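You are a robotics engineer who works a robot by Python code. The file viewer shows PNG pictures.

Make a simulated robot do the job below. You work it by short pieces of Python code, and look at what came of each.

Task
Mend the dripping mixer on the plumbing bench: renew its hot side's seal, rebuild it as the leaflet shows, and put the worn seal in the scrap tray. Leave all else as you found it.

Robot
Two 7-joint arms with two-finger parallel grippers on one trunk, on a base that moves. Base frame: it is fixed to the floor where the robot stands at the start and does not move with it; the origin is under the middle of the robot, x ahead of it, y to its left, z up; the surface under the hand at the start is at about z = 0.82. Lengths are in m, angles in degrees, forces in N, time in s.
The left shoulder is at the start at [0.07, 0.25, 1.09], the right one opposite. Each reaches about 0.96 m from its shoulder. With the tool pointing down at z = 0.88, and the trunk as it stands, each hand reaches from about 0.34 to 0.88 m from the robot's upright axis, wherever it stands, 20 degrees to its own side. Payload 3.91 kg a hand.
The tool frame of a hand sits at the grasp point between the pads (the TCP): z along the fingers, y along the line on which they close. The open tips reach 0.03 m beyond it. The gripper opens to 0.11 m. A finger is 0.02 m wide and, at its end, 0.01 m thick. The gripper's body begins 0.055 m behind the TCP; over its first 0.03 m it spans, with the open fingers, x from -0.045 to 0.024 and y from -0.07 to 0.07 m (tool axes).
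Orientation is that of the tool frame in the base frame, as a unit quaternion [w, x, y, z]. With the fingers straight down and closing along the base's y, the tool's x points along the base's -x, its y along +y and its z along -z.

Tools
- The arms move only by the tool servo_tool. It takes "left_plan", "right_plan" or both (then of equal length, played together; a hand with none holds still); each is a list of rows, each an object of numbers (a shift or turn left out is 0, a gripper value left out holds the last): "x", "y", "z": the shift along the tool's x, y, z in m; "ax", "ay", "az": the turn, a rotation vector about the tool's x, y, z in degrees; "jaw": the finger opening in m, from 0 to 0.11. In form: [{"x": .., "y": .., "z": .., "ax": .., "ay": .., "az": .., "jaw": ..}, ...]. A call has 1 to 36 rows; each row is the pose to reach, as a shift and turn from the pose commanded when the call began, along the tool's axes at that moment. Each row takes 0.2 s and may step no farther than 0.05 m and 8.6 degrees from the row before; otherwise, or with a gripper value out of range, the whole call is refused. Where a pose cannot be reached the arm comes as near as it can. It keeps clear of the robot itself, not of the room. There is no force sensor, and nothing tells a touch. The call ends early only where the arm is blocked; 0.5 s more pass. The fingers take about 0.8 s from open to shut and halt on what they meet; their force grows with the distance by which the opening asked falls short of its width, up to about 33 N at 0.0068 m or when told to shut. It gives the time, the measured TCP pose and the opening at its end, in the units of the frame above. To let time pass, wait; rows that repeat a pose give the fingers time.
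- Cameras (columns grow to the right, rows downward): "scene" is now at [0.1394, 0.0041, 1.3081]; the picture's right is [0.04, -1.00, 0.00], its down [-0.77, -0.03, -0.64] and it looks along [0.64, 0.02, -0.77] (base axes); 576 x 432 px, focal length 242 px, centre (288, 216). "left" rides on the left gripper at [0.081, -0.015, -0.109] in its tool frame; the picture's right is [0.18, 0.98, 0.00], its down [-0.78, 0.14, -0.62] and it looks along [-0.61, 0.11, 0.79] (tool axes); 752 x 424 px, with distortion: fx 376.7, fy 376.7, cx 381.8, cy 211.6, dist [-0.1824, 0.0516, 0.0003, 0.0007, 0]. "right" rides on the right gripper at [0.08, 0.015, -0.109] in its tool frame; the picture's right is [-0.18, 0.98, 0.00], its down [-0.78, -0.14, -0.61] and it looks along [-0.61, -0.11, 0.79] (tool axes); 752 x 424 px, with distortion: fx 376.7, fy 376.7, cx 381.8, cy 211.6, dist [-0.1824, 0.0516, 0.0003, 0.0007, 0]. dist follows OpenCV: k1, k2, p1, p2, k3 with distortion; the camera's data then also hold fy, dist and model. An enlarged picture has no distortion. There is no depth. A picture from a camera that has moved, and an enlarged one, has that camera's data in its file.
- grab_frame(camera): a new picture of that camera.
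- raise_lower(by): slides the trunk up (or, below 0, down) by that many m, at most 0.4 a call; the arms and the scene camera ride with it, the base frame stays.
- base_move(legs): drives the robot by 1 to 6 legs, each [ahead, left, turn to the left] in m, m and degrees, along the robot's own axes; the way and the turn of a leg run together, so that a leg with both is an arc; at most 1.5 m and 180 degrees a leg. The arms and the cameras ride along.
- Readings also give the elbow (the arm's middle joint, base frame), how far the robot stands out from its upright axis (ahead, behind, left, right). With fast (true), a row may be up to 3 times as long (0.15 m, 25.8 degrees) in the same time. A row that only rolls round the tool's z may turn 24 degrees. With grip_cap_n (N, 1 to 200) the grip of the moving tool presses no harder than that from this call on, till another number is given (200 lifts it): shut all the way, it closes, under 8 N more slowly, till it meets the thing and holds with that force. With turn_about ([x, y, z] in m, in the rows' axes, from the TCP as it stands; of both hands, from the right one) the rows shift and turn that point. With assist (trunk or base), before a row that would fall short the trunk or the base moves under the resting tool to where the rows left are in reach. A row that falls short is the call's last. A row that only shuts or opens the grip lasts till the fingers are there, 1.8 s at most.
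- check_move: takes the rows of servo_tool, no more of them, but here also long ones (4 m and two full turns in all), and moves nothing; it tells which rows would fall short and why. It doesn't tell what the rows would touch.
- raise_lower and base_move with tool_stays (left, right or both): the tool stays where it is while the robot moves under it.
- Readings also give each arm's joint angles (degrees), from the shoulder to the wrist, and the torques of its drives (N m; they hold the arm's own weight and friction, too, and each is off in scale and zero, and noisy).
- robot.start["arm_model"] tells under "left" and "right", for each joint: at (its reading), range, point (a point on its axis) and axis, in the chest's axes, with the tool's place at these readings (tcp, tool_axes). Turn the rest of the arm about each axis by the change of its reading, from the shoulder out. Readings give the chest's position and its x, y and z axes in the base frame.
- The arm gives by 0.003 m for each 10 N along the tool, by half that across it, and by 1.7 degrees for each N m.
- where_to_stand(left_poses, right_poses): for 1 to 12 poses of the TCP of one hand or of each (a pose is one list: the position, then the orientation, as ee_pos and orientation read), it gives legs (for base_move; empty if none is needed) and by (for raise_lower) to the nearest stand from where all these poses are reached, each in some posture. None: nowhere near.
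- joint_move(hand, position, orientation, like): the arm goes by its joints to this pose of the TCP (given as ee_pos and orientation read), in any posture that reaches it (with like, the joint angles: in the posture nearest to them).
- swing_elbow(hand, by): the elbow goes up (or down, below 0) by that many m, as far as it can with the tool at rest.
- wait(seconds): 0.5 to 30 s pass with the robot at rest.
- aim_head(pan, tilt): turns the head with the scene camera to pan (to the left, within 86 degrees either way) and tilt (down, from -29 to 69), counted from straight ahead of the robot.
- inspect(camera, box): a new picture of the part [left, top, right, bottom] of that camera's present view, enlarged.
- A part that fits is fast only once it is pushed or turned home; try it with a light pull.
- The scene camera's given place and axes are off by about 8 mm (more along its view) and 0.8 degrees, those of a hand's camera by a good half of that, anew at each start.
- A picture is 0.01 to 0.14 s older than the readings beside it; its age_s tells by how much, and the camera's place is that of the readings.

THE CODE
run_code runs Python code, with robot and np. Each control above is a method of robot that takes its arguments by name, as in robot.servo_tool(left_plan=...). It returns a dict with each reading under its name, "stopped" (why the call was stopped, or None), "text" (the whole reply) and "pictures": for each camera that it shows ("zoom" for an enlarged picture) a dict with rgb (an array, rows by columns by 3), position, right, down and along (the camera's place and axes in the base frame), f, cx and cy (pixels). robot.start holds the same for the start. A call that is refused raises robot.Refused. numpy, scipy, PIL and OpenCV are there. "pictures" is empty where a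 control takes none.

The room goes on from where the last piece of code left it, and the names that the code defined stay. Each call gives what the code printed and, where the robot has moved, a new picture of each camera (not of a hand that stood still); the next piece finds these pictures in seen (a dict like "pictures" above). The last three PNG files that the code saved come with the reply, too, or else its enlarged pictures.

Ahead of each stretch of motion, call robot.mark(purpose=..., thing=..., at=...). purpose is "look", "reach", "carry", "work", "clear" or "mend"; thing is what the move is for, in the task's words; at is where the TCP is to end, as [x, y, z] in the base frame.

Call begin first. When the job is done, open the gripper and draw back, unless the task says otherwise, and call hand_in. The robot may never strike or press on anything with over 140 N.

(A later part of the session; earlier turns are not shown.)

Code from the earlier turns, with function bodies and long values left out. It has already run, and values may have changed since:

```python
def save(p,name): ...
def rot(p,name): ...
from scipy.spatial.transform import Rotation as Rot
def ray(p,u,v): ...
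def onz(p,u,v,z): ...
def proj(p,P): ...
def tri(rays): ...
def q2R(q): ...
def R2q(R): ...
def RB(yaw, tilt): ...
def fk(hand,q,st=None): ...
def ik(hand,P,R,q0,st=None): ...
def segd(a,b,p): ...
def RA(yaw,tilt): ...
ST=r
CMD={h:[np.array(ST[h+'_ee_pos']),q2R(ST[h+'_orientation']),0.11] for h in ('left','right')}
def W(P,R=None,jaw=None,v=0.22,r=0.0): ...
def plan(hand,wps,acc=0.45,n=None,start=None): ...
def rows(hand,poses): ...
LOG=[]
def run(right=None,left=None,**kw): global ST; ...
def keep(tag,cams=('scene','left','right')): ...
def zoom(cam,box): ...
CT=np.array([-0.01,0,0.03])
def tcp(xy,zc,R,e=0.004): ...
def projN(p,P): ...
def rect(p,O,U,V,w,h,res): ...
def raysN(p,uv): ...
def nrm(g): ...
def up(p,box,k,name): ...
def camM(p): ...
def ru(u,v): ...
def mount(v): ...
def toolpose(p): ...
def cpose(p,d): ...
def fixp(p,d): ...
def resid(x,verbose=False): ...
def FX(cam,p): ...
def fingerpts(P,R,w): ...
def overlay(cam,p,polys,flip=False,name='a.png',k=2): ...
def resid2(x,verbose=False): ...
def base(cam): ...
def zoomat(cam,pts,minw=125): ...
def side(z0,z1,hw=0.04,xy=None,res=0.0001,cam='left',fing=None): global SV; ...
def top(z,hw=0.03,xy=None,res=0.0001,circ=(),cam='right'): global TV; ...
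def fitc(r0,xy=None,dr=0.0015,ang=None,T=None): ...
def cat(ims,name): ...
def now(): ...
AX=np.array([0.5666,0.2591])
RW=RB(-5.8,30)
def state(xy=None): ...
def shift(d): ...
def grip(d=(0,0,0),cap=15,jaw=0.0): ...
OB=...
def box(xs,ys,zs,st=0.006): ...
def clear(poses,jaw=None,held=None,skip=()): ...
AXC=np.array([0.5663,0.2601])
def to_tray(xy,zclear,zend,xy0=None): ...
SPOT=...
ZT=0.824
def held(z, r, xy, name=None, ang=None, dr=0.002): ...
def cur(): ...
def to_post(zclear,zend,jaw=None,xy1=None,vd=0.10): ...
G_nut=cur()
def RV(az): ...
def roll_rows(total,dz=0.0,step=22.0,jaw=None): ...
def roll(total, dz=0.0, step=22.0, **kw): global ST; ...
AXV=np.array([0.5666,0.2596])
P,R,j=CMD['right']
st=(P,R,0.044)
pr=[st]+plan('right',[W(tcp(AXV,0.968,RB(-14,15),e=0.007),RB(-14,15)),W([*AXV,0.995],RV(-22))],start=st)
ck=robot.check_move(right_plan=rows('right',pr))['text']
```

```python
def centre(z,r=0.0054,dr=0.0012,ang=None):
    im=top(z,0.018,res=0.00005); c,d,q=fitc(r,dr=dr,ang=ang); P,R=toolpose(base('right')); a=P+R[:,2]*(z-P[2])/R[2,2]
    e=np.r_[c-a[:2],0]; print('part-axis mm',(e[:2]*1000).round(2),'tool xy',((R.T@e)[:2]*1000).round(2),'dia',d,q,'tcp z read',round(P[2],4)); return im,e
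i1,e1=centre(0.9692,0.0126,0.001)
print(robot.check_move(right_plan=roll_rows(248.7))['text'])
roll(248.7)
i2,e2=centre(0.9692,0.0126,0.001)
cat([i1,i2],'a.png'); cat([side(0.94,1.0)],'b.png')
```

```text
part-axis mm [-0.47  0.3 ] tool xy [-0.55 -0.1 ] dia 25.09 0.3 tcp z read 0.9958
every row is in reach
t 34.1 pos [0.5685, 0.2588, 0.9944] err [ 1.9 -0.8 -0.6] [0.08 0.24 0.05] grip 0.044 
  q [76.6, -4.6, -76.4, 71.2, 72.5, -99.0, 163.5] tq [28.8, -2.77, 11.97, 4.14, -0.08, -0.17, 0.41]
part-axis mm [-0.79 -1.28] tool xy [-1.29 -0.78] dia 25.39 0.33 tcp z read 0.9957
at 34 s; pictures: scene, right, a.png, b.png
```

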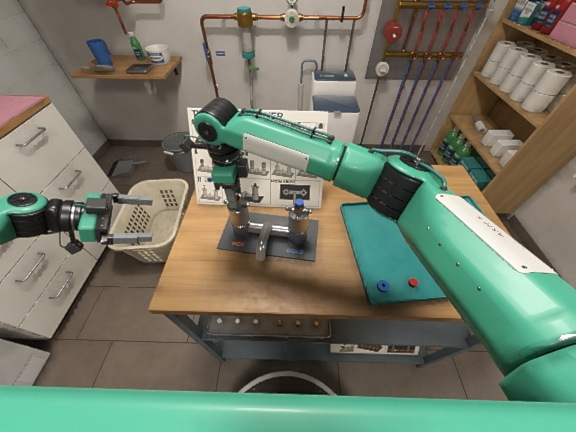

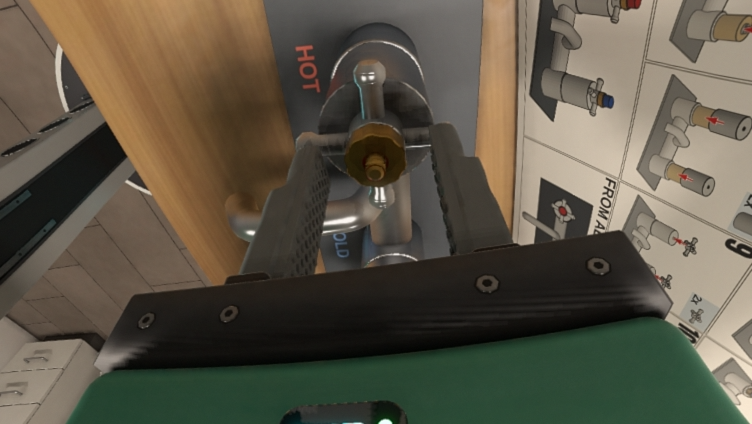

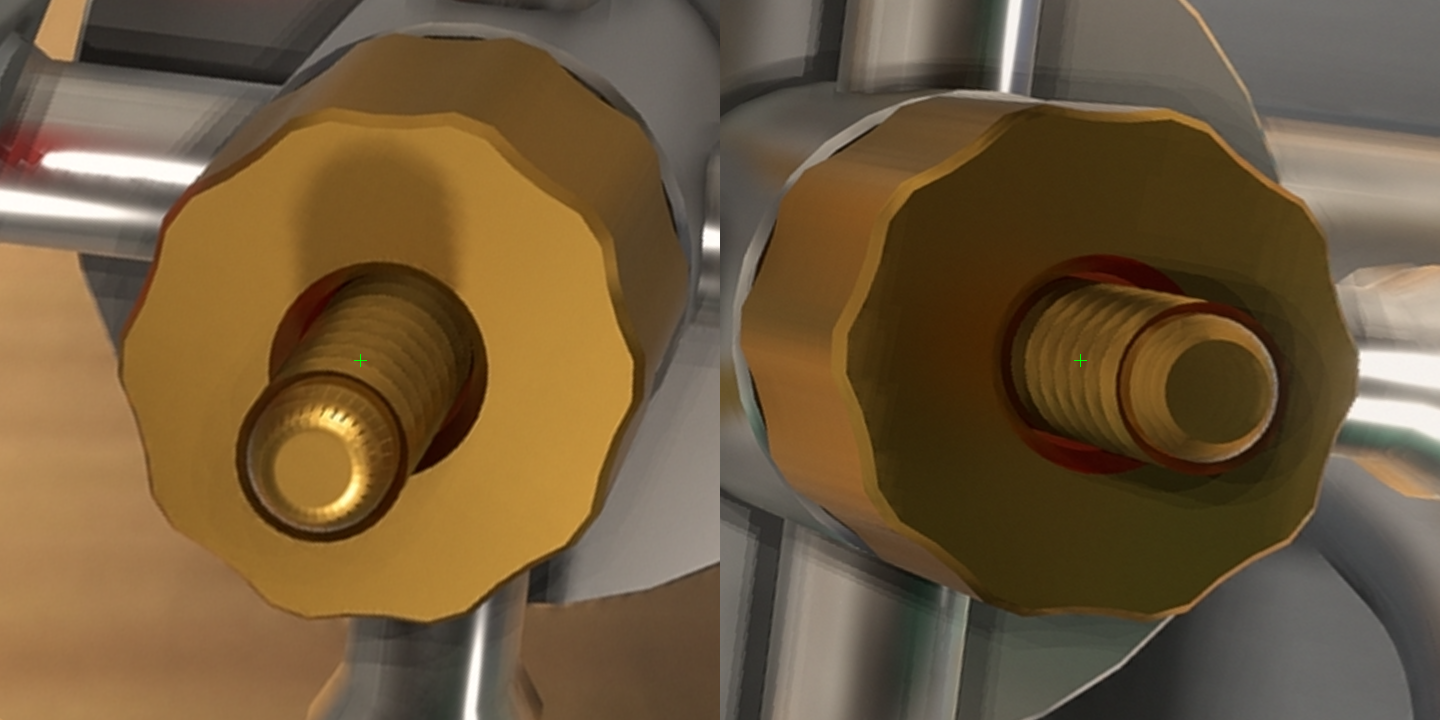

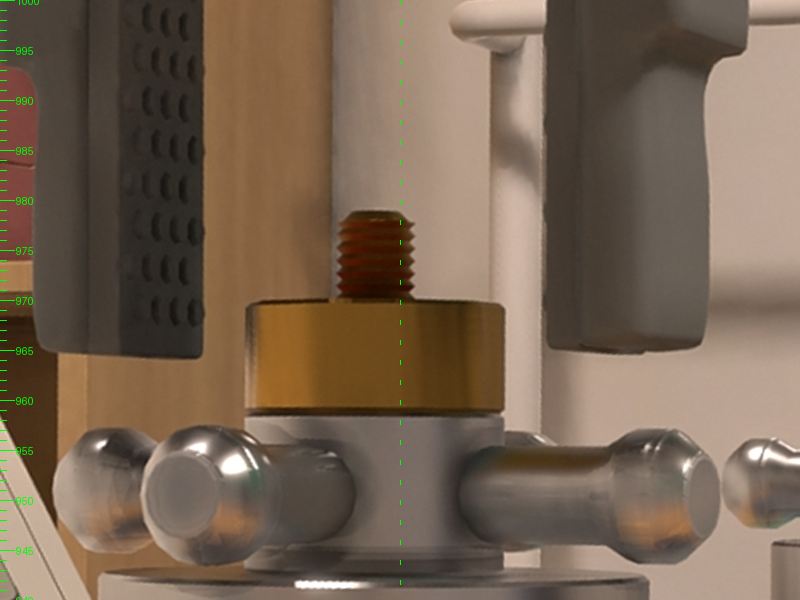

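```python
P,R,j=CMD['right']; P=P+np.array([-0.0006,-0.0004,-0.0047])
run(right=[(P,R,j),(P,R,0.0)],grip_cap_n=33)
s1=side(0.94,0.99,0.03); i1=top(0.9692,0.02,res=0.00008)
robot.mark(purpose='work',thing='brass nut: unscrew it',at=P.tolist())
roll(-110,step=16)
s2=side(0.94,0.99,0.03); i2=top(0.9692,0.02,res=0.00008)
cat([s1,s2],'a.png');cat([i1,i2],'b.png')
```

```text
right t 34.7 n 2 pos [0.5667, 0.2583, 0.9904] err mm [ 0.7 -0.9  0.1] deg [0.   0.32 0.13] grip 0.0243 
   q [76.2, -4.5, -76.6, 71.3, 72.3, -98.8, 163.5] elbow [0.4376, -0.0899, 1.1341] chest z 1.2221 
   tq [28.94, -2.78, 11.86, 4.26, -0.04, 0.0, 0.45]
t 36.7 pos [0.5668, 0.2592, 0.9913] err [0.8 0.  1. ] [-0.11 -0.02  0.28] grip 0.0245 
  q [81.4, -3.7, -83.6, 71.5, 79.4, -93.6, 54.8] tq [26.97, -0.5, 10.57, 3.4, 0.32, -1.0, 0.47]
at 37 s; pictures: scene, right, a.png, b.png
```

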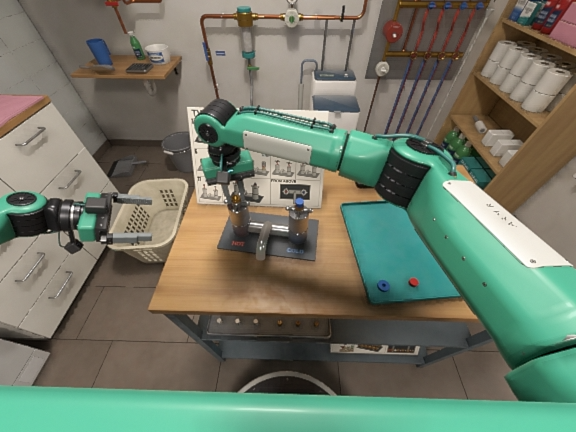

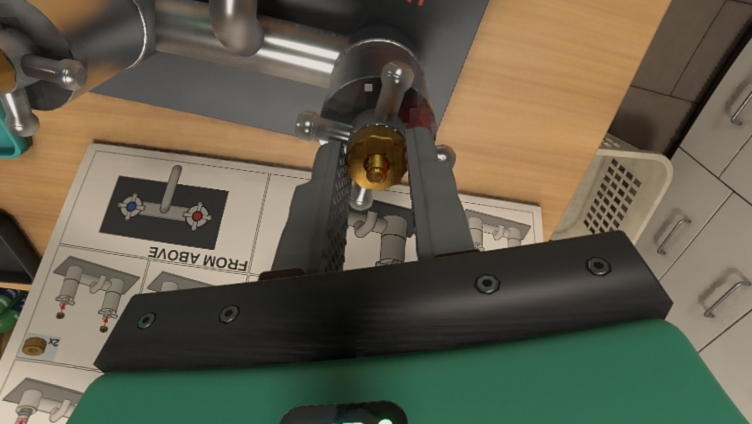

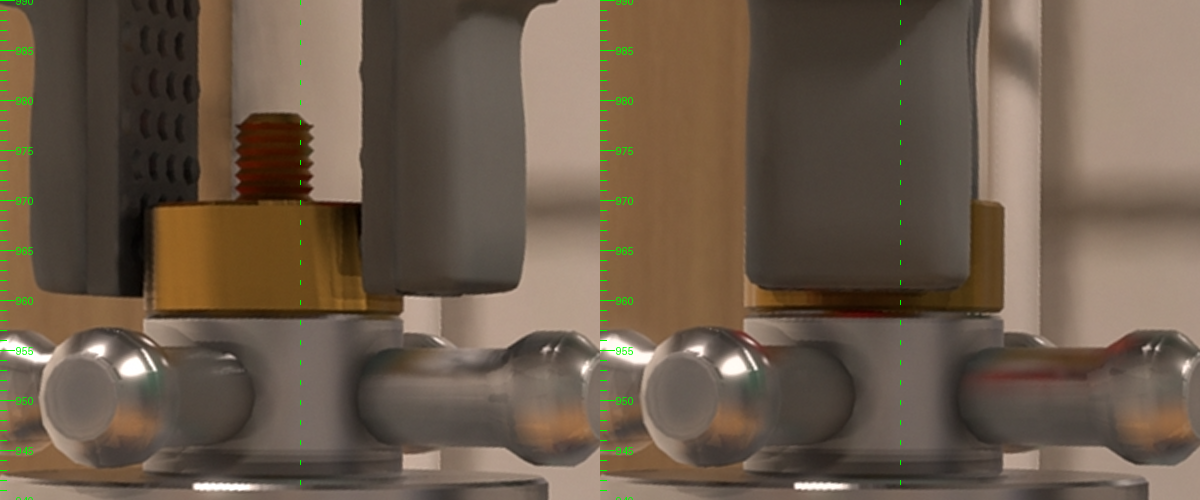

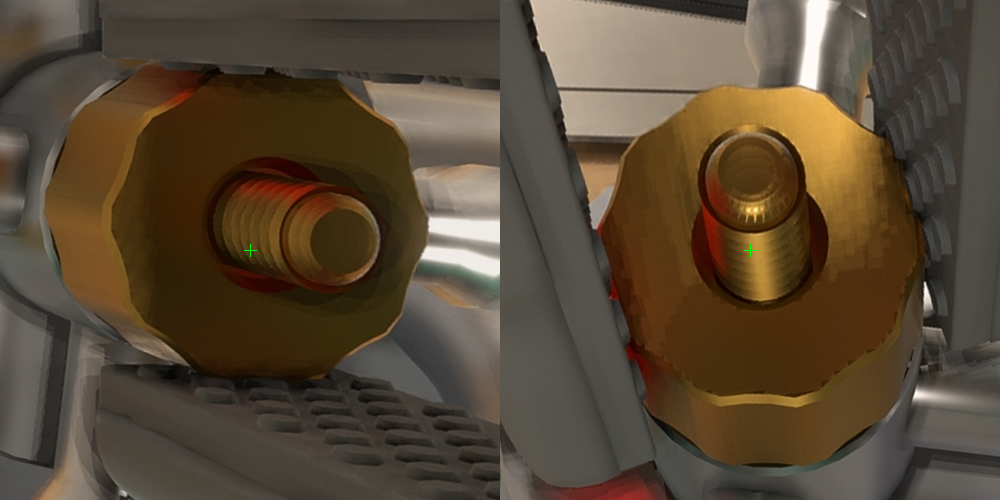

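```python
try:
    roll(-216,dz=0.002,step=20)
except robot.Refused as e:
    print('refused',e)
    P,R,j=CMD['right']; run(right=[(P+[0,0,0.0015],R,j)]); roll(-216,step=20)
s2=side(0.94,0.99,0.03); i2=top(0.9705,0.02,res=0.00008)
cat([s2,i2],'a.png')
```

```text
t 39.5 pos [0.5665, 0.2588, 0.9917] err [ 0.5 -0.4 -0.6] [-0.27  0.51  0.08] grip 0.0245 
  q [86.2, -3.5, -89.8, 71.4, 86.4, -89.3, -160.5] tq [30.26, -1.26, 13.45, 1.87, -0.46, -0.27, 0.52]
at 39 s; pictures: scene, right, a.png
```

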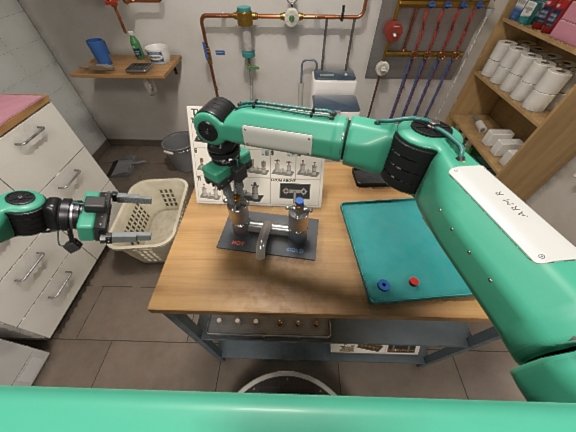

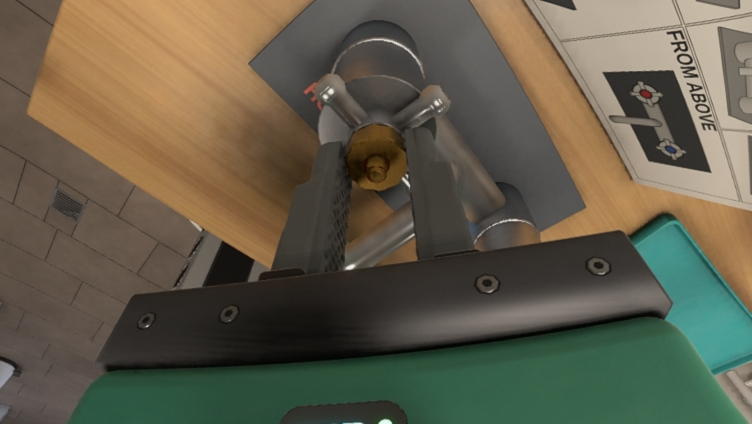

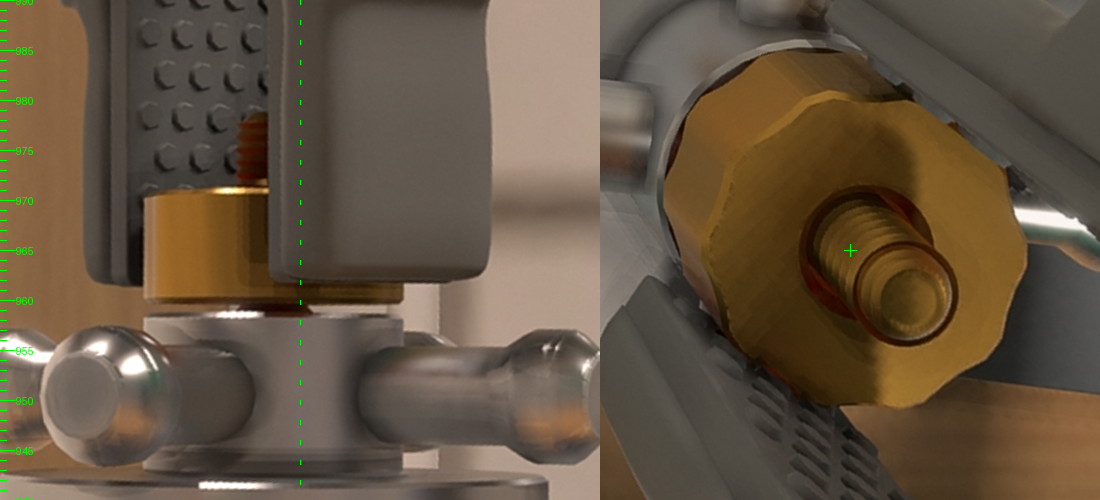

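```python
def stroke(total=-324,dz_back=-0.001,dz=0.0025,cap=33,open_=0.036,step=22.0):
    # open, wind back, grip, turn (total<0: anticlockwise); dz is upward
    global ST
    a=roll_rows(-total,dz_back,step); b=roll_rows(total,dz,step)
    rw=[dict(jaw=open_)]+a+[dict(a[-1],jaw=0.0)]+[dict(az=o['az']-total,z=o.get('z',0)-dz_back) for o in b]
    r=robot.servo_tool(right_plan=rw,grip_cap_n=cap); ST=r
    P,R,j=CMD['right']; CMD['right']=[P-(dz+dz_back)*R[:,2],R,0.0]
    ea=np.degrees(Rot.from_matrix(q2R(r['right_orientation'])@R.T).as_rotvec())
    if r['stopped']: print('STOPPED',r['text'])
    print(len(rw),'t',r['clock'],'pos',r['right_ee_pos'],'err',((np.array(r['right_ee_pos'])-CMD['right'][0])*1000).round(1),ea.round(2),'grip',r['right_grip_width'],'\n  q',r['right_joint angles'],'tq',r['right_joint torques'])
stroke(dz_back=-0.0015,dz=0.003)
s2=side(0.94,0.99,0.03); i2=top(0.9717,0.02,res=0.00008)
cat([s2,i2],'a.png')
```

```text
34 t 47.5 pos [0.5667, 0.2592, 0.9918] err [ 0.7  0.  -2. ] [-0.26 -0.   -0.12] grip 0.0245 
  q [85.5, -3.5, -89.4, 71.5, 85.4, -89.5, -160.3] tq [32.55, -1.6, 15.24, 2.6, -0.44, -0.27, 0.47]
at 47 s; pictures: scene, a.png
```

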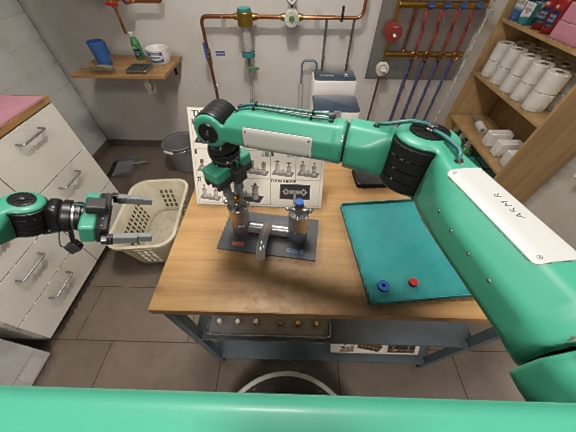

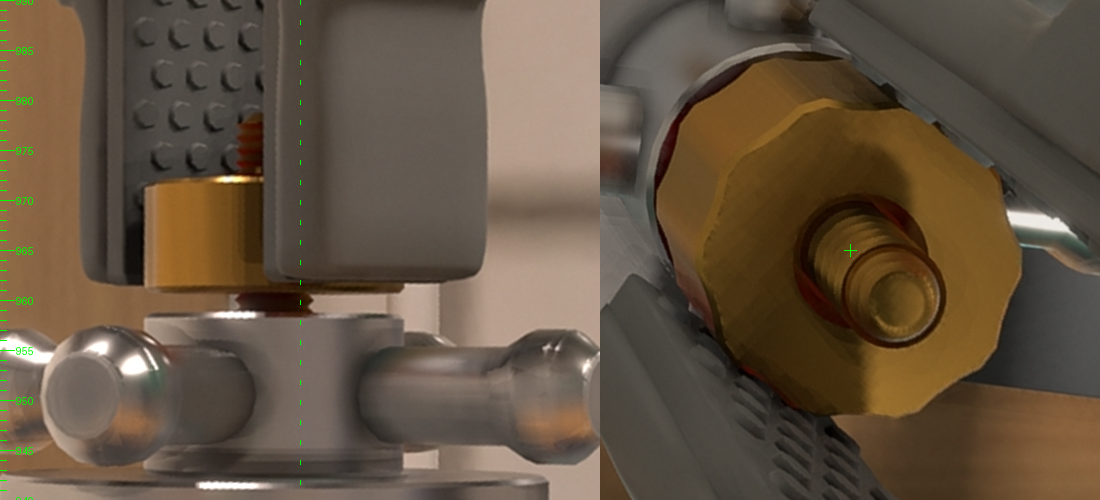

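```python
def nutz():
    im=side(0.94,1.0,0.03); g=SV['raw'].astype(float)
    # brass rows near the nut's left edge, against the hub's top
    col=g[:,150:185].mean(1); y=(col[:,0]-col[:,2])/(col[:,0]+1); m=np.where((y>0.6)&(col[:,0]>60))[0]
    runs=np.split(m,np.where(np.diff(m)>4)[0]+1); b=max(runs,key=len)
    return im,1000-b[0]*0.1,1000-(b[-1]+1)*0.1
ims=[]; im,t,b=nutz(); print('nut',t,b); ims.append(im)
for k in range(2):
    stroke(dz_back=-0.0008 if k==0 else -0.0011,dz=0.0022)
    im,t2,b2=nutz(); ims.append(im); print('nut',t2,b2)
    if not 0.7<t2-t<1.55 or ST['stopped']: break
    t=t2
cat(ims,'a.png')
```

```text
nut 971.9 961.1
34 t 55.5 pos [0.5671, 0.2589, 0.9942] err [ 1.1 -0.3 -1. ] [-0.11  0.2   0.24] grip 0.0245 
  q [86.3, -3.5, -90.2, 71.4, 86.5, -88.9, -160.5] tq [31.21, 0.35, 14.62, 2.09, -0.31, -0.47, 0.46]
nut 973.1 962.3
34 t 63.5 pos [0.567, 0.2588, 0.9945] err [ 1.  -0.4 -1.8] [-0.15  0.05 -0.02] grip 0.0251 
  q [86.5, -3.5, -89.7, 71.5, 86.3, -89.4, -160.2] tq [33.03, -0.81, 16.24, 2.09, -0.35, -0.13, 0.43]
nut 974.1 963.3
at 64 s; pictures: scene, a.png
```

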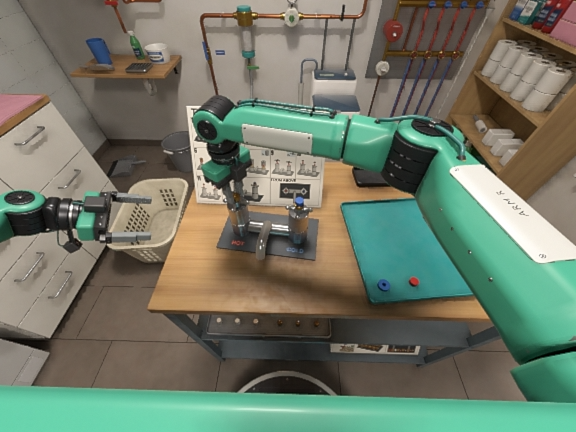

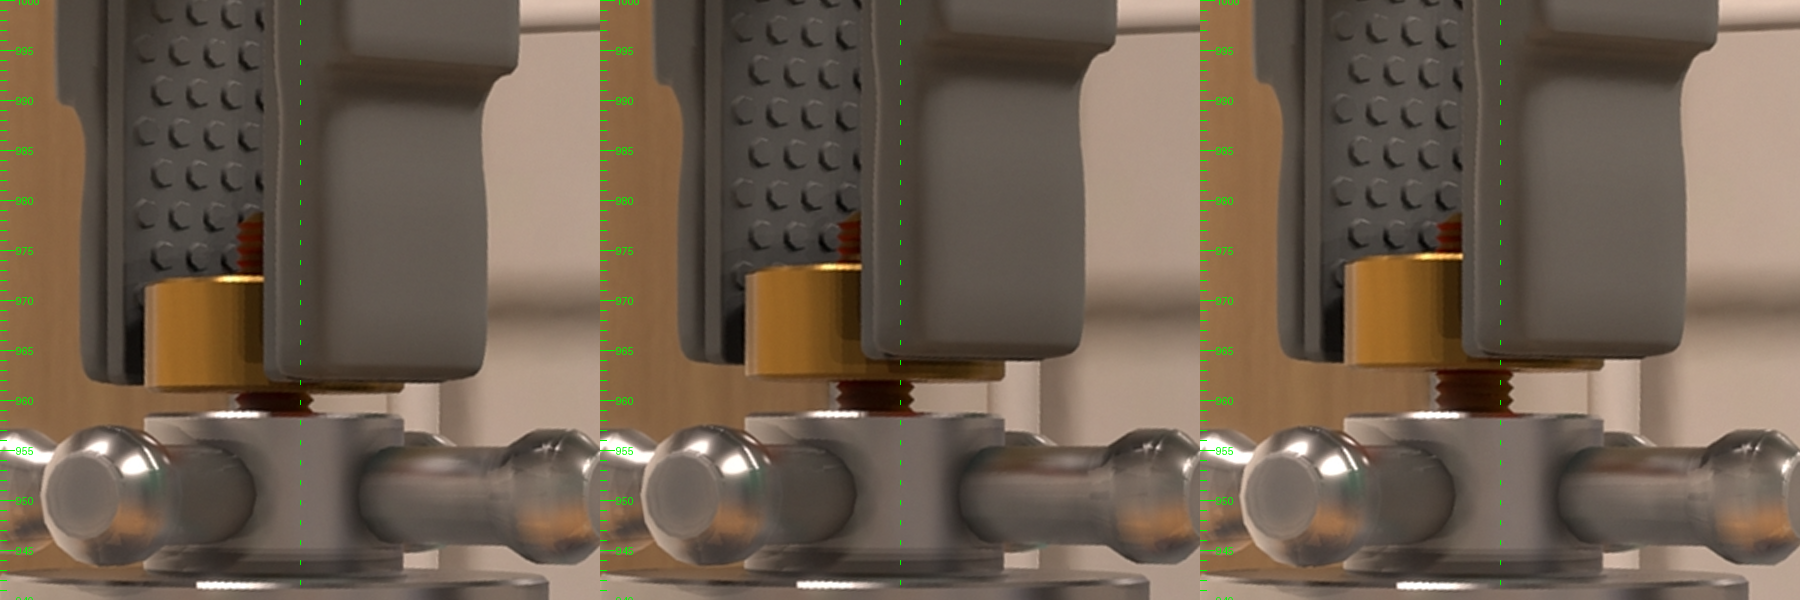

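```python
ims=[]; t=974.1; NST=4
for k in range(5):
    stroke(dz_back=-0.0007,dz=0.0018,step=23.5); NST+=1
    im,t2,b2=nutz(); ims.append(im.crop((0,0,520,480))); print(NST,'nut',t2,b2,'cmd z',CMD['right'][0][2])
    if not 0.7<t2-t<1.55 or ST['stopped']: break
    t=t2
cat(ims[-3:],'a.png')
```

```text
32 t 71.2 pos [0.5669, 0.2588, 0.9971] err [ 0.9 -0.4 -0.3] [-0.26  0.25 -0.02] grip 0.025 
  q [86.2, -3.6, -89.6, 71.2, 86.3, -89.5, -160.5] tq [29.32, -1.62, 13.07, 2.21, -0.15, -0.28, 0.48]
5 nut 975.8 964.9 cmd z 0.9973999999999998
at 71 s; pictures: scene, a.png
```

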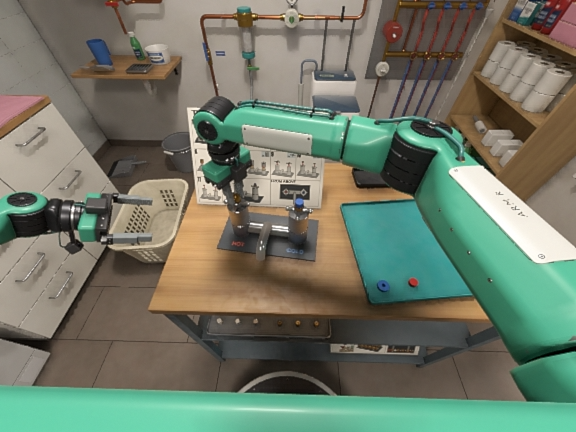

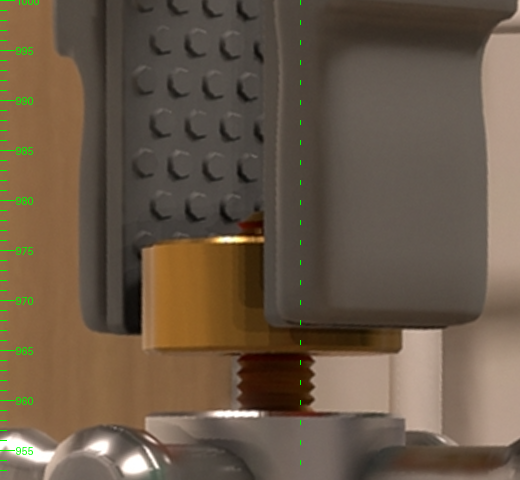

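```python
run(right=plan('right',[W(shift([0,0,0.003]),v=0.02)]))
im,t2,b2=nutz(); print(t2,b2); cat([im],'a.png')
```

```text
right t 71.6 n 1 pos [0.566, 0.2587, 0.9999] err mm [ 0.  -0.5 -0.5] deg [-0.26  0.25 -0.12] grip 0.025 
   q [86.3, -3.6, -89.4, 71.3, 86.4, -89.7, -160.3] elbow [0.4468, -0.094, 1.1978] chest z 1.2212 
   tq [30.3, -0.96, 13.06, 2.52, -0.12, -0.19, 0.51]
978.4 967.6
at 72 s; pictures: scene, a.png
```

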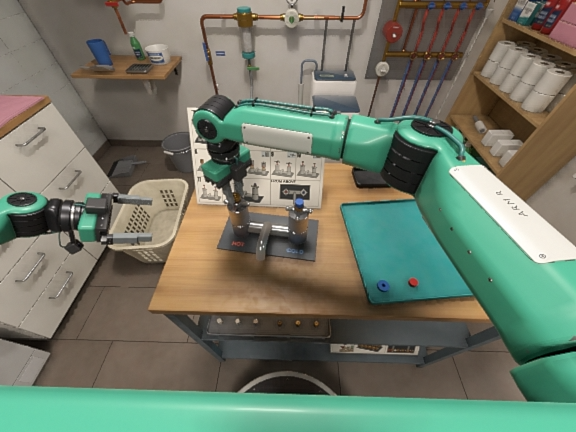

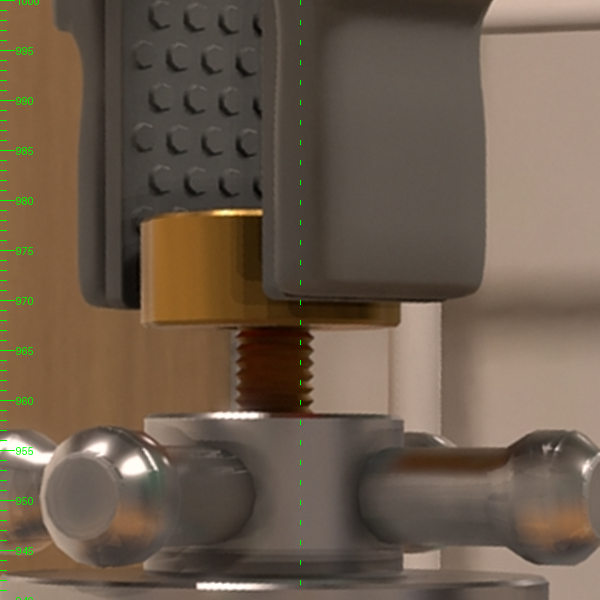

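```python
NUTV=CMD['right'][0].copy(); print(NUTV); xy0=NUTV[:2]; xy=np.array(SPOT['nut']); mid=xy0+(xy0[1]-0.03)/(xy0[1]-xy[1])*(xy-xy0)
zt=ZT+0.0332
wp=[W([*xy0,1.016],v=0.05),W([*xy0,1.042],v=0.12,r=0.02),W([*mid,1.042],RV(18),v=0.24,r=0.07),W([*xy,zt+0.05],RV(-5.8),v=0.24,r=0.035),W([*xy,zt],v=0.08)]
pr=plan('right',wp); print(len(pr),clear(pr,0.025)); ck=robot.check_move(right_plan=rows('right',pr))['text']; print(ck)
if 'every row' in ck:
    robot.mark(purpose='carry',thing='brass nut to the parts tray',at=[*xy,zt])
    run(right=pr)
    s1=side(0.815,0.85,0.03,xy=xy); i1=top(0.835,0.022,xy=xy)
    cat([s1,i1],'a.png')
```

```text
[0.566  0.2592 1.0004]
19 {'cold': 28, 'hot': 3, 'cap': 22}
every row is in reach
right t 76.4 n 19 pos [0.4457, -0.2157, 0.8564] err mm [-1.3 -0.7 -0.8] deg [ 0.01  0.11 -0.16] grip 0.0 
   q [70.6, 65.3, -95.2, 117.2, 71.8, -73.6, -119.3] elbow [0.2277, -0.4942, 1.1564] chest z 1.2199 
   tq [17.64, 3.29, 11.76, 3.62, -0.07, -0.21, 0.5]
at 76 s; pictures: scene, right, a.png
```

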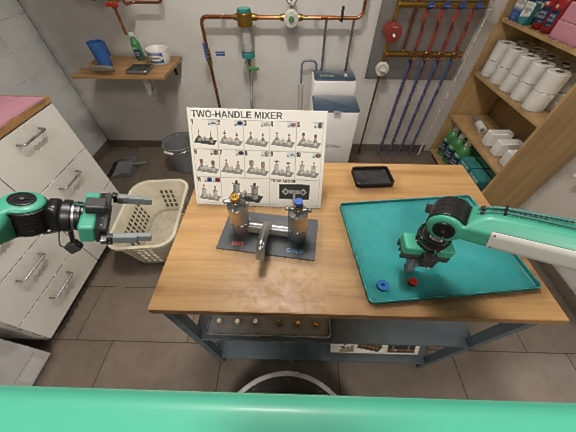

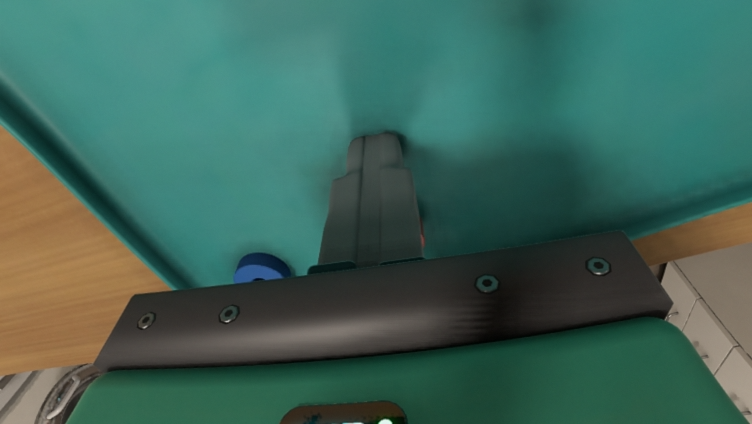

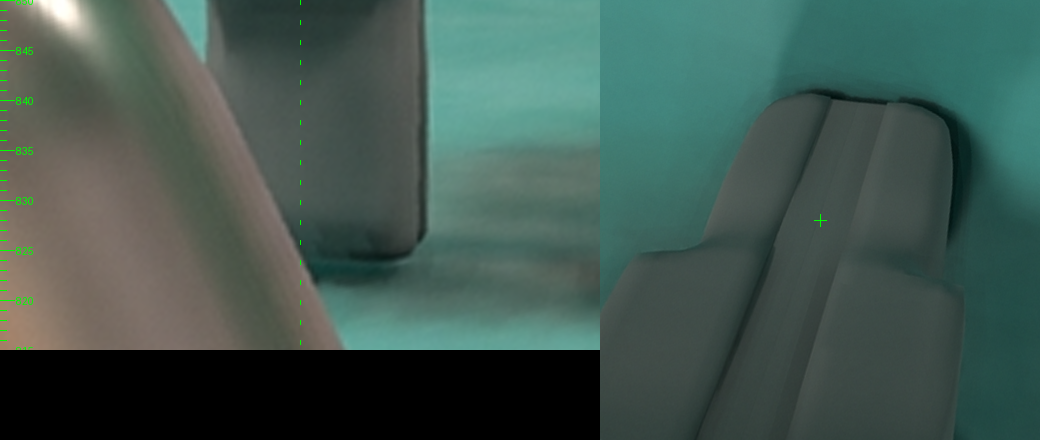

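```python
im,t2,b2=nutz(); print(t2,b2); 
cat([side(0.93,1.0,0.045)],'a.png'); save(zoom('scene',[190,170,286,242]),'b.png')
```

```text
Traceback (most recent call last):
  File "code38", line 2, in <module>
    im,t2,b2=nutz(); print(t2,b2);
             ~~~~^^
  File "code34", line 7, in nutz
    return im,1000-b[0]*0.1,1000-(b[-1]+1)*0.1
                   ~^^^
IndexError: index 0 is out of bounds for axis 0 with size 0
at 76 s; pictures: 228_zoom.png
```

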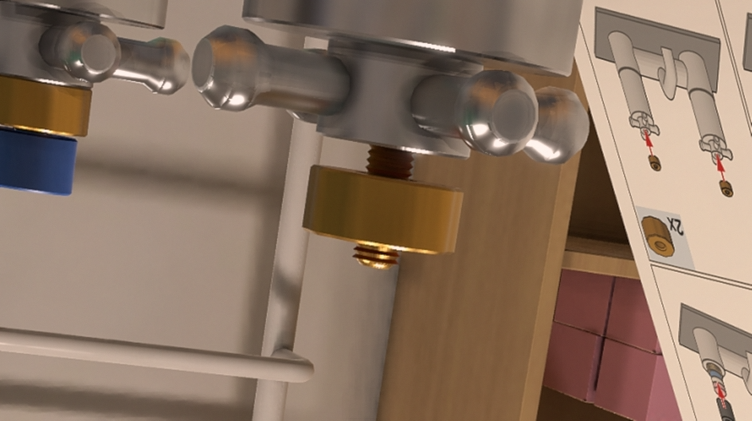

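```python
cat([side(0.93,1.0,0.045)],'a.png'); save(zoom('scene',[190,170,286,242]),'b.png')
for l in LOG[-2:]: print(l[2])
```

```text
{'stopped': None, 'clock': 71.6, 'left_ee_pos': [0.4846, 0.4811, 0.9787], 'left_orientation': [0.443, 0.477, 0.696, -0.304], 'left_grip_width': 0.1099, 'left_joint angles': [51.8, 85.3, -74.3, 107.2, 154.9, -42.2, -93.5], 'left_joint torques': [11.37, 9.94, 9.38, 1.5, 0.4, -0.36, 0.21], 'left_elbow': [0.0934, 0.7581, 1.1936], 'right_ee_pos': [0.566, 0.2587, 0.9999], 'right_orientation': [0.001, 0.886, 0.463, -0.003], 'right_grip_width': 0.025, 'right_joint angles': [86.3, -3.6, -89.4, 71.3, 86.4, -89.7, -160.3], 'right_joint torques': [30.3, -0.96, 13.06, 2.52, -0.12, -0.19, 0.51], 'right_elbow': [0.4468, -0.094, 1.1978], "right joints allow a turn about the tool's z of": [330.0, -10.0], 'trunk travel left (down, up)': [-0.656, 0.284], 'robot x, y, heading': [-0.0167, 0.1095, -0.1], 'stands out': [0.671, 0.29, 0.718, 0.31], 'chest position': [-0.0159, 0.1129, 1.2212], 'chest axes': [[1.0, 0.0001, -0.0035], [-0.0001, 1.0, -0.0023], [0.0035, 0.0023, 1.0]], 'head pan, tilt': [2.2, 50.0]}
{'stopped': None, 'clock': 76.4, 'left_ee_pos': [0.4837, 0.4808, 0.9787], 'left_orientation': [0.443, 0.477, 0.696, -0.304], 'left_grip_width': 0.1099, 'left_joint angles': [52.5, 85.3, -75.0, 106.9, 155.2, -42.5, -93.7], 'left_joint torques': [10.98, 9.58, 9.1, 0.46, 0.43, -0.33, 0.27], 'left_elbow': [0.095, 0.7582, 1.195], 'right_ee_pos': [0.4457, -0.2157, 0.8564], 'right_orientation': [0.0, 0.999, -0.052, -0.001], 'right_grip_width': 0.0, 'right_joint angles': [70.6, 65.3, -95.2, 117.2, 71.8, -73.6, -119.3], 'right_joint torques': [17.64, 3.29, 11.76, 3.62, -0.07, -0.21, 0.5], 'right_elbow': [0.2277, -0.4942, 1.1564], "right joints allow a turn about the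 tool's z of": [290.0, -50.0], 'trunk travel left (down, up)': [-0.656, 0.284], 'robot x, y, heading': [-0.0167, 0.1095, -0.1], 'stands out': [0.577, 0.29, 0.716, 0.679], 'chest position': [-0.0171, 0.1112, 1.2199], 'chest axes': [[1.0, 0.0001, -0.0027], [-0.0001, 1.0, -0.0004], [0.0027, 0.0004, 1.0]], 'head pan, tilt': [2.2, 50.0]}
at 76 s; pictures: a.png, b.png
```

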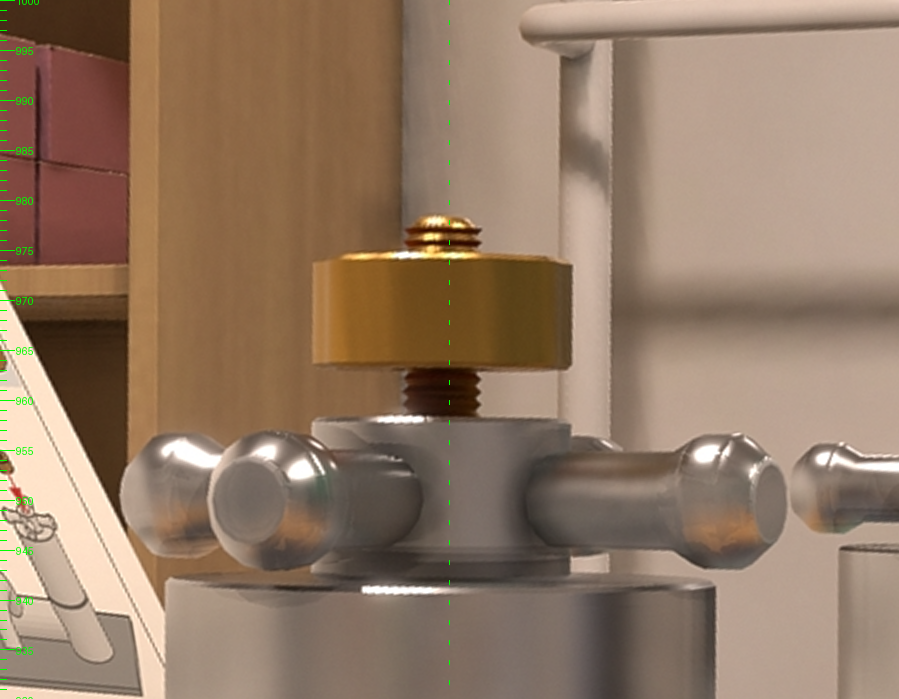

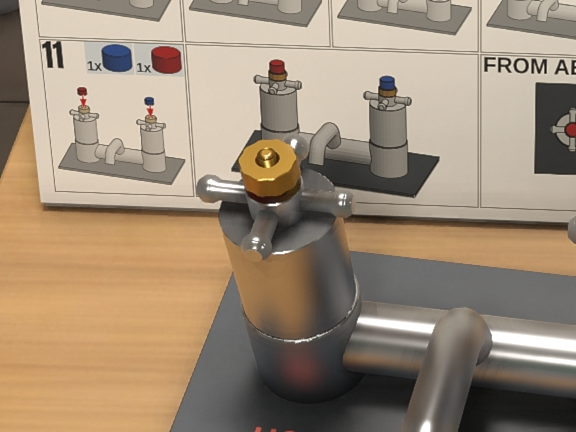

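```python
xy=CMD['right'][0][:2].copy(); xy1=np.array([0.5657,0.2591]); mid=xy1+(xy1[1]-0.03)/(xy1[1]-xy[1])*(xy-xy1)
wp=[W([*xy,0.91],jaw=0.015,v=0.14,r=0.03),W([*mid,1.04],RV(-45),0.038,v=0.24,r=0.07),W([*xy1,1.04],RV(-96),v=0.24,r=0.02),W([*xy1,0.9948],v=0.08)]
OB['hot'][2]=(AX[0],AX[1],0.013,0.9745)
pr=plan('right',wp); print(len(pr),clear(pr)); ck=robot.check_move(right_plan=rows('right',pr))['text']; print(ck)
if 'every row' in ck:
    robot.mark(purpose='mend',thing='brass nut: grip it again',at=[*xy1,0.9948])
    run(right=pr)
    i2,e2=centre(0.9742,0.0126,0.001)
    cat([side(0.94,1.0),i2],'a.png')
```

```text
19 {'cold': 25, 'hot': 5, 'cap': 21}
every row is in reach
right t 81.3 n 19 pos [0.5658, 0.2592, 0.9959] err mm [0.1 0.1 1.1] deg [ 0.17  0.15 -0.  ] grip 0.0387 
   q [84.7, -3.3, -87.4, 71.7, 84.1, -90.8, -9.1] elbow [0.4502, -0.1009, 1.182] chest z 1.219 
   tq [29.38, -1.45, 13.44, 3.13, 0.1, -0.4, 0.44]
part-axis mm [0.41 0.72] tool xy [-0.76 -0.34] dia 25.24 0.41 tcp z read 0.9959
at 81 s; pictures: scene, right, a.png
```

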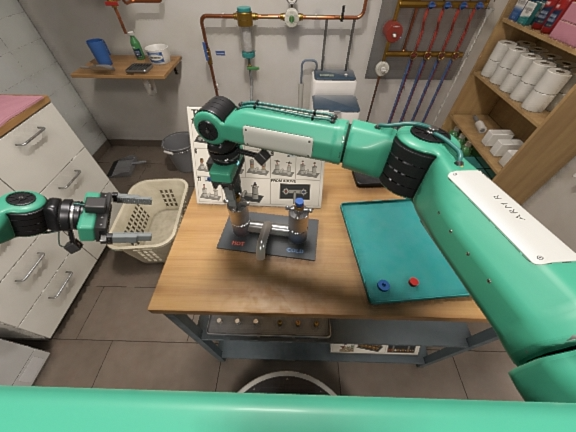

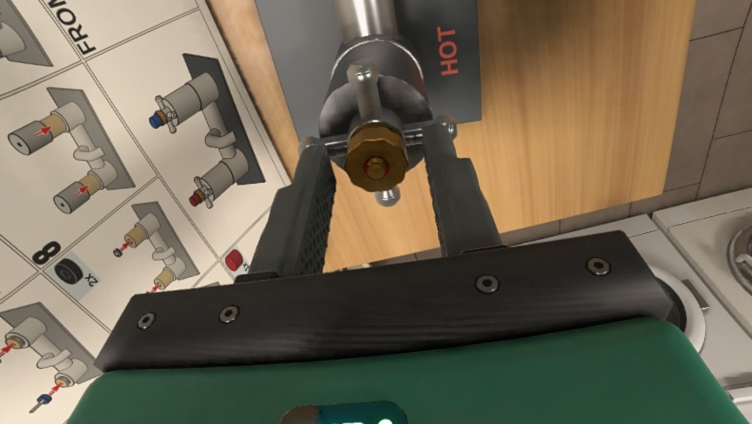

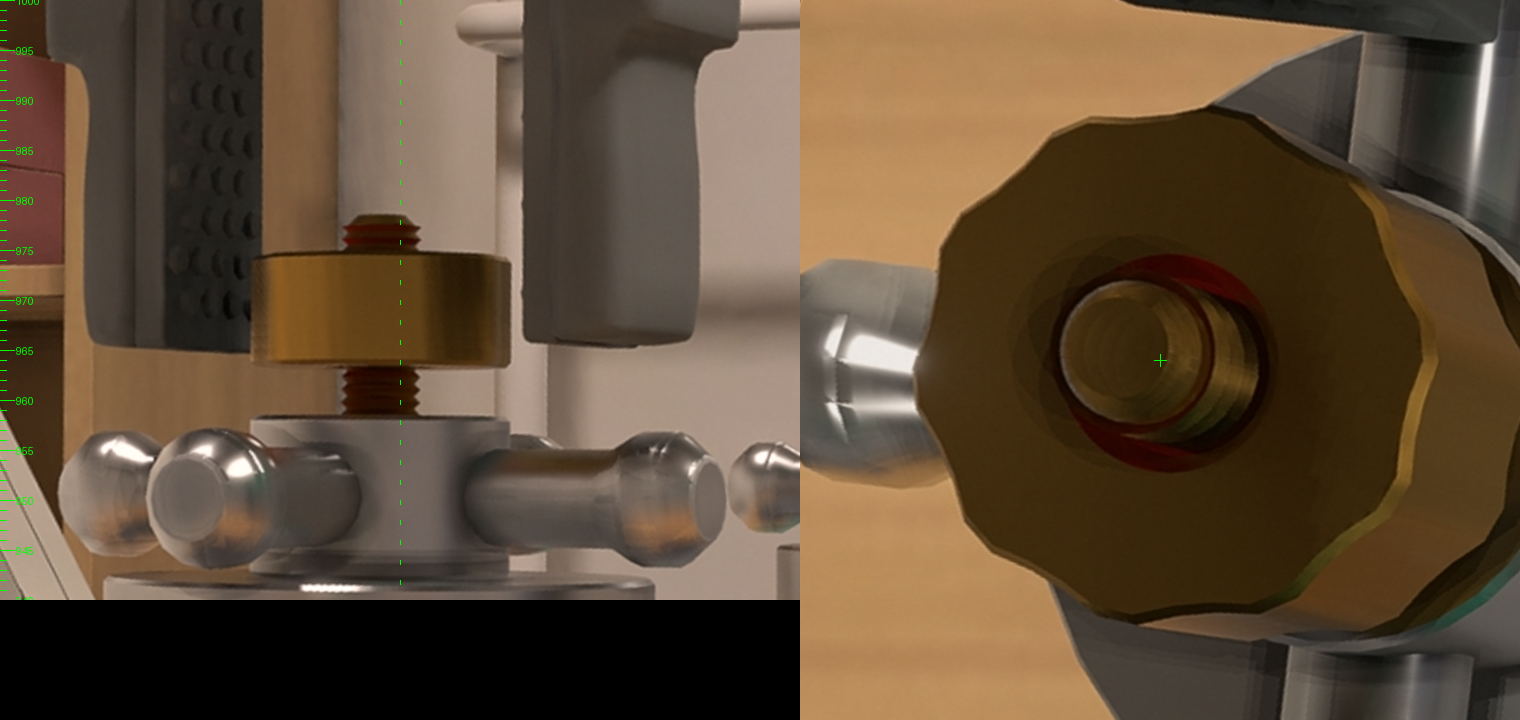

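```python
def nutz():
    im=side(0.94,1.01,0.03); return im
P,R,j=CMD['right']; run(right=[(P+[0.0004,0.0003,-0.0005],R@Rot.from_euler('z',6,degrees=True).as_matrix(),j)])
roll(94.5,step=23)
P,R,j=CMD['right']; run(right=[(P,R,0.0)],grip_cap_n=33); s0=nutz()
robot.mark(purpose='work',thing='brass nut: unscrew it and lift it off',at=shift([0,0,0.025]).tolist())
roll(-150,dz=0.003,step=20); s1=nutz()
i2=top(0.977,0.02,res=0.00006)
cat([s0,s1,i2],'a.png')
```

```text
right t 81.9 n 1 pos [0.5666, 0.2588, 0.9951] err mm [ 0.5 -0.6  0.8] deg [ 0.11  0.23 -0.02] grip 0.0387 
   q [84.4, -3.4, -87.1, 71.5, 83.8, -91.1, -3.2] elbow [0.4458, -0.0951, 1.1808] chest z 1.219 
   tq [28.51, -2.27, 12.46, 2.58, -0.05, -0.25, 0.44]
t 83.5 pos [0.5667, 0.2589, 0.9946] err [ 0.6 -0.5  0.3] [-0.26 -0.19 -0.41] grip 0.0387 
  q [82.8, -3.6, -84.7, 71.6, 81.0, -93.1, 91.6] tq [29.02, -1.77, 12.39, 2.92, -0.07, -0.2, 0.4]
right t 84.1 n 1 pos [0.5672, 0.2598, 0.9935] err mm [ 1.1  0.4 -0.8] deg [-0.37 -0.18 -0.3 ] grip 0.0247 
   q [82.8, -3.7, -84.7, 71.5, 81.0, -93.2, 91.4] elbow [0.4454, -0.0975, 1.1675] chest z 1.218 
   tq [29.57, -1.91, 13.04, 3.29, 0.14, -0.27, 0.43]
t 86.3 pos [0.5664, 0.258, 0.9971] err [ 0.3 -1.4 -0.2] [-0.17  0.2  -0.27] grip 0.0247 
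  q [85.0, -3.5, -88.3, 71.4, 84.6, -90.3, -58.3] tq [31.21, -1.53, 13.38, 2.73, -0.29, -0.12, 0.22]
at 86 s; pictures: scene, right, a.png
```

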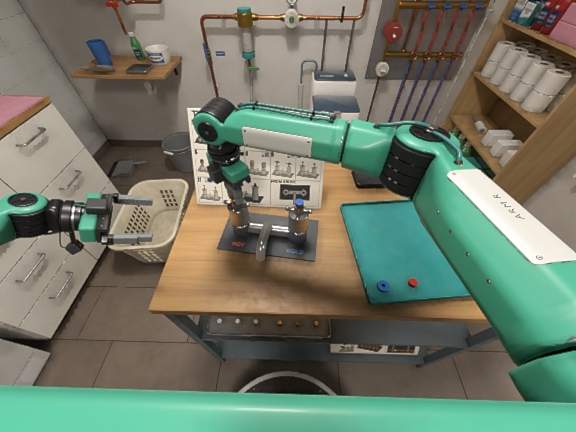

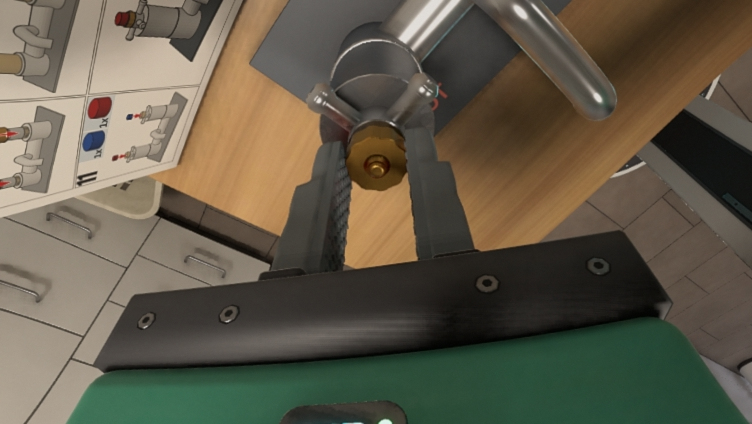

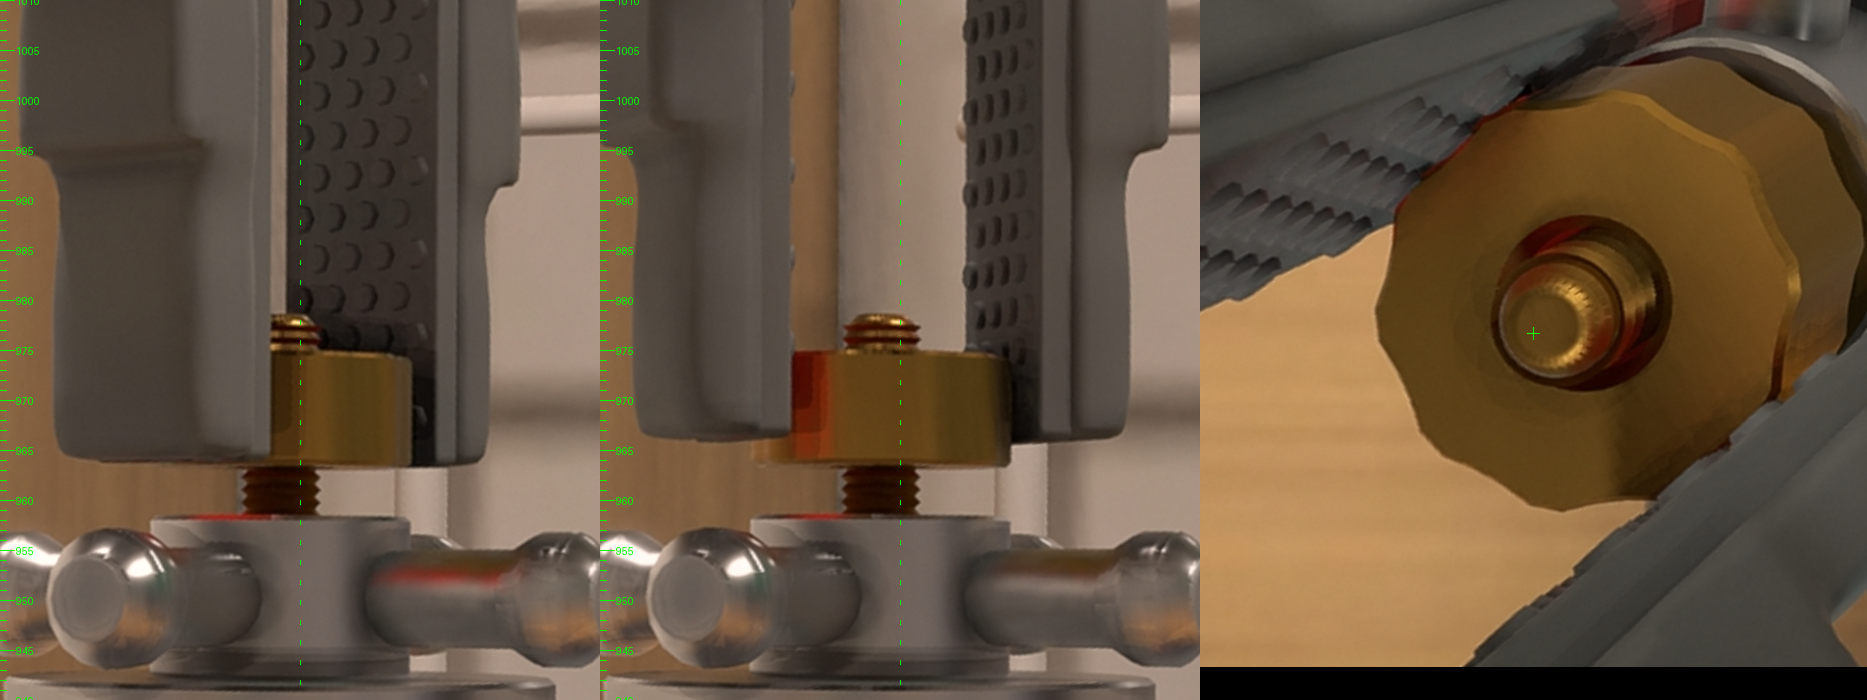

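```python
run(right=plan('right',[W(shift([0,0,0.0025]),v=0.02)]))
s1=nutz(); i2=top(0.9742,0.02,res=0.00006)
cat([s1,i2],'a.png')
```

```text
right t 86.6 n 1 pos [0.5664, 0.258, 0.9972] err mm [ 0.3 -1.4 -2.6] deg [-0.27  0.24 -0.27] grip 0.0246 
   q [85.0, -3.5, -88.3, 71.4, 84.6, -90.4, -58.3] elbow [0.4448, -0.0947, 1.1921] chest z 1.2227 
   tq [34.61, -1.11, 16.46, 2.83, -0.26, -0.3, 0.33]
at 87 s; pictures: scene, a.png
```

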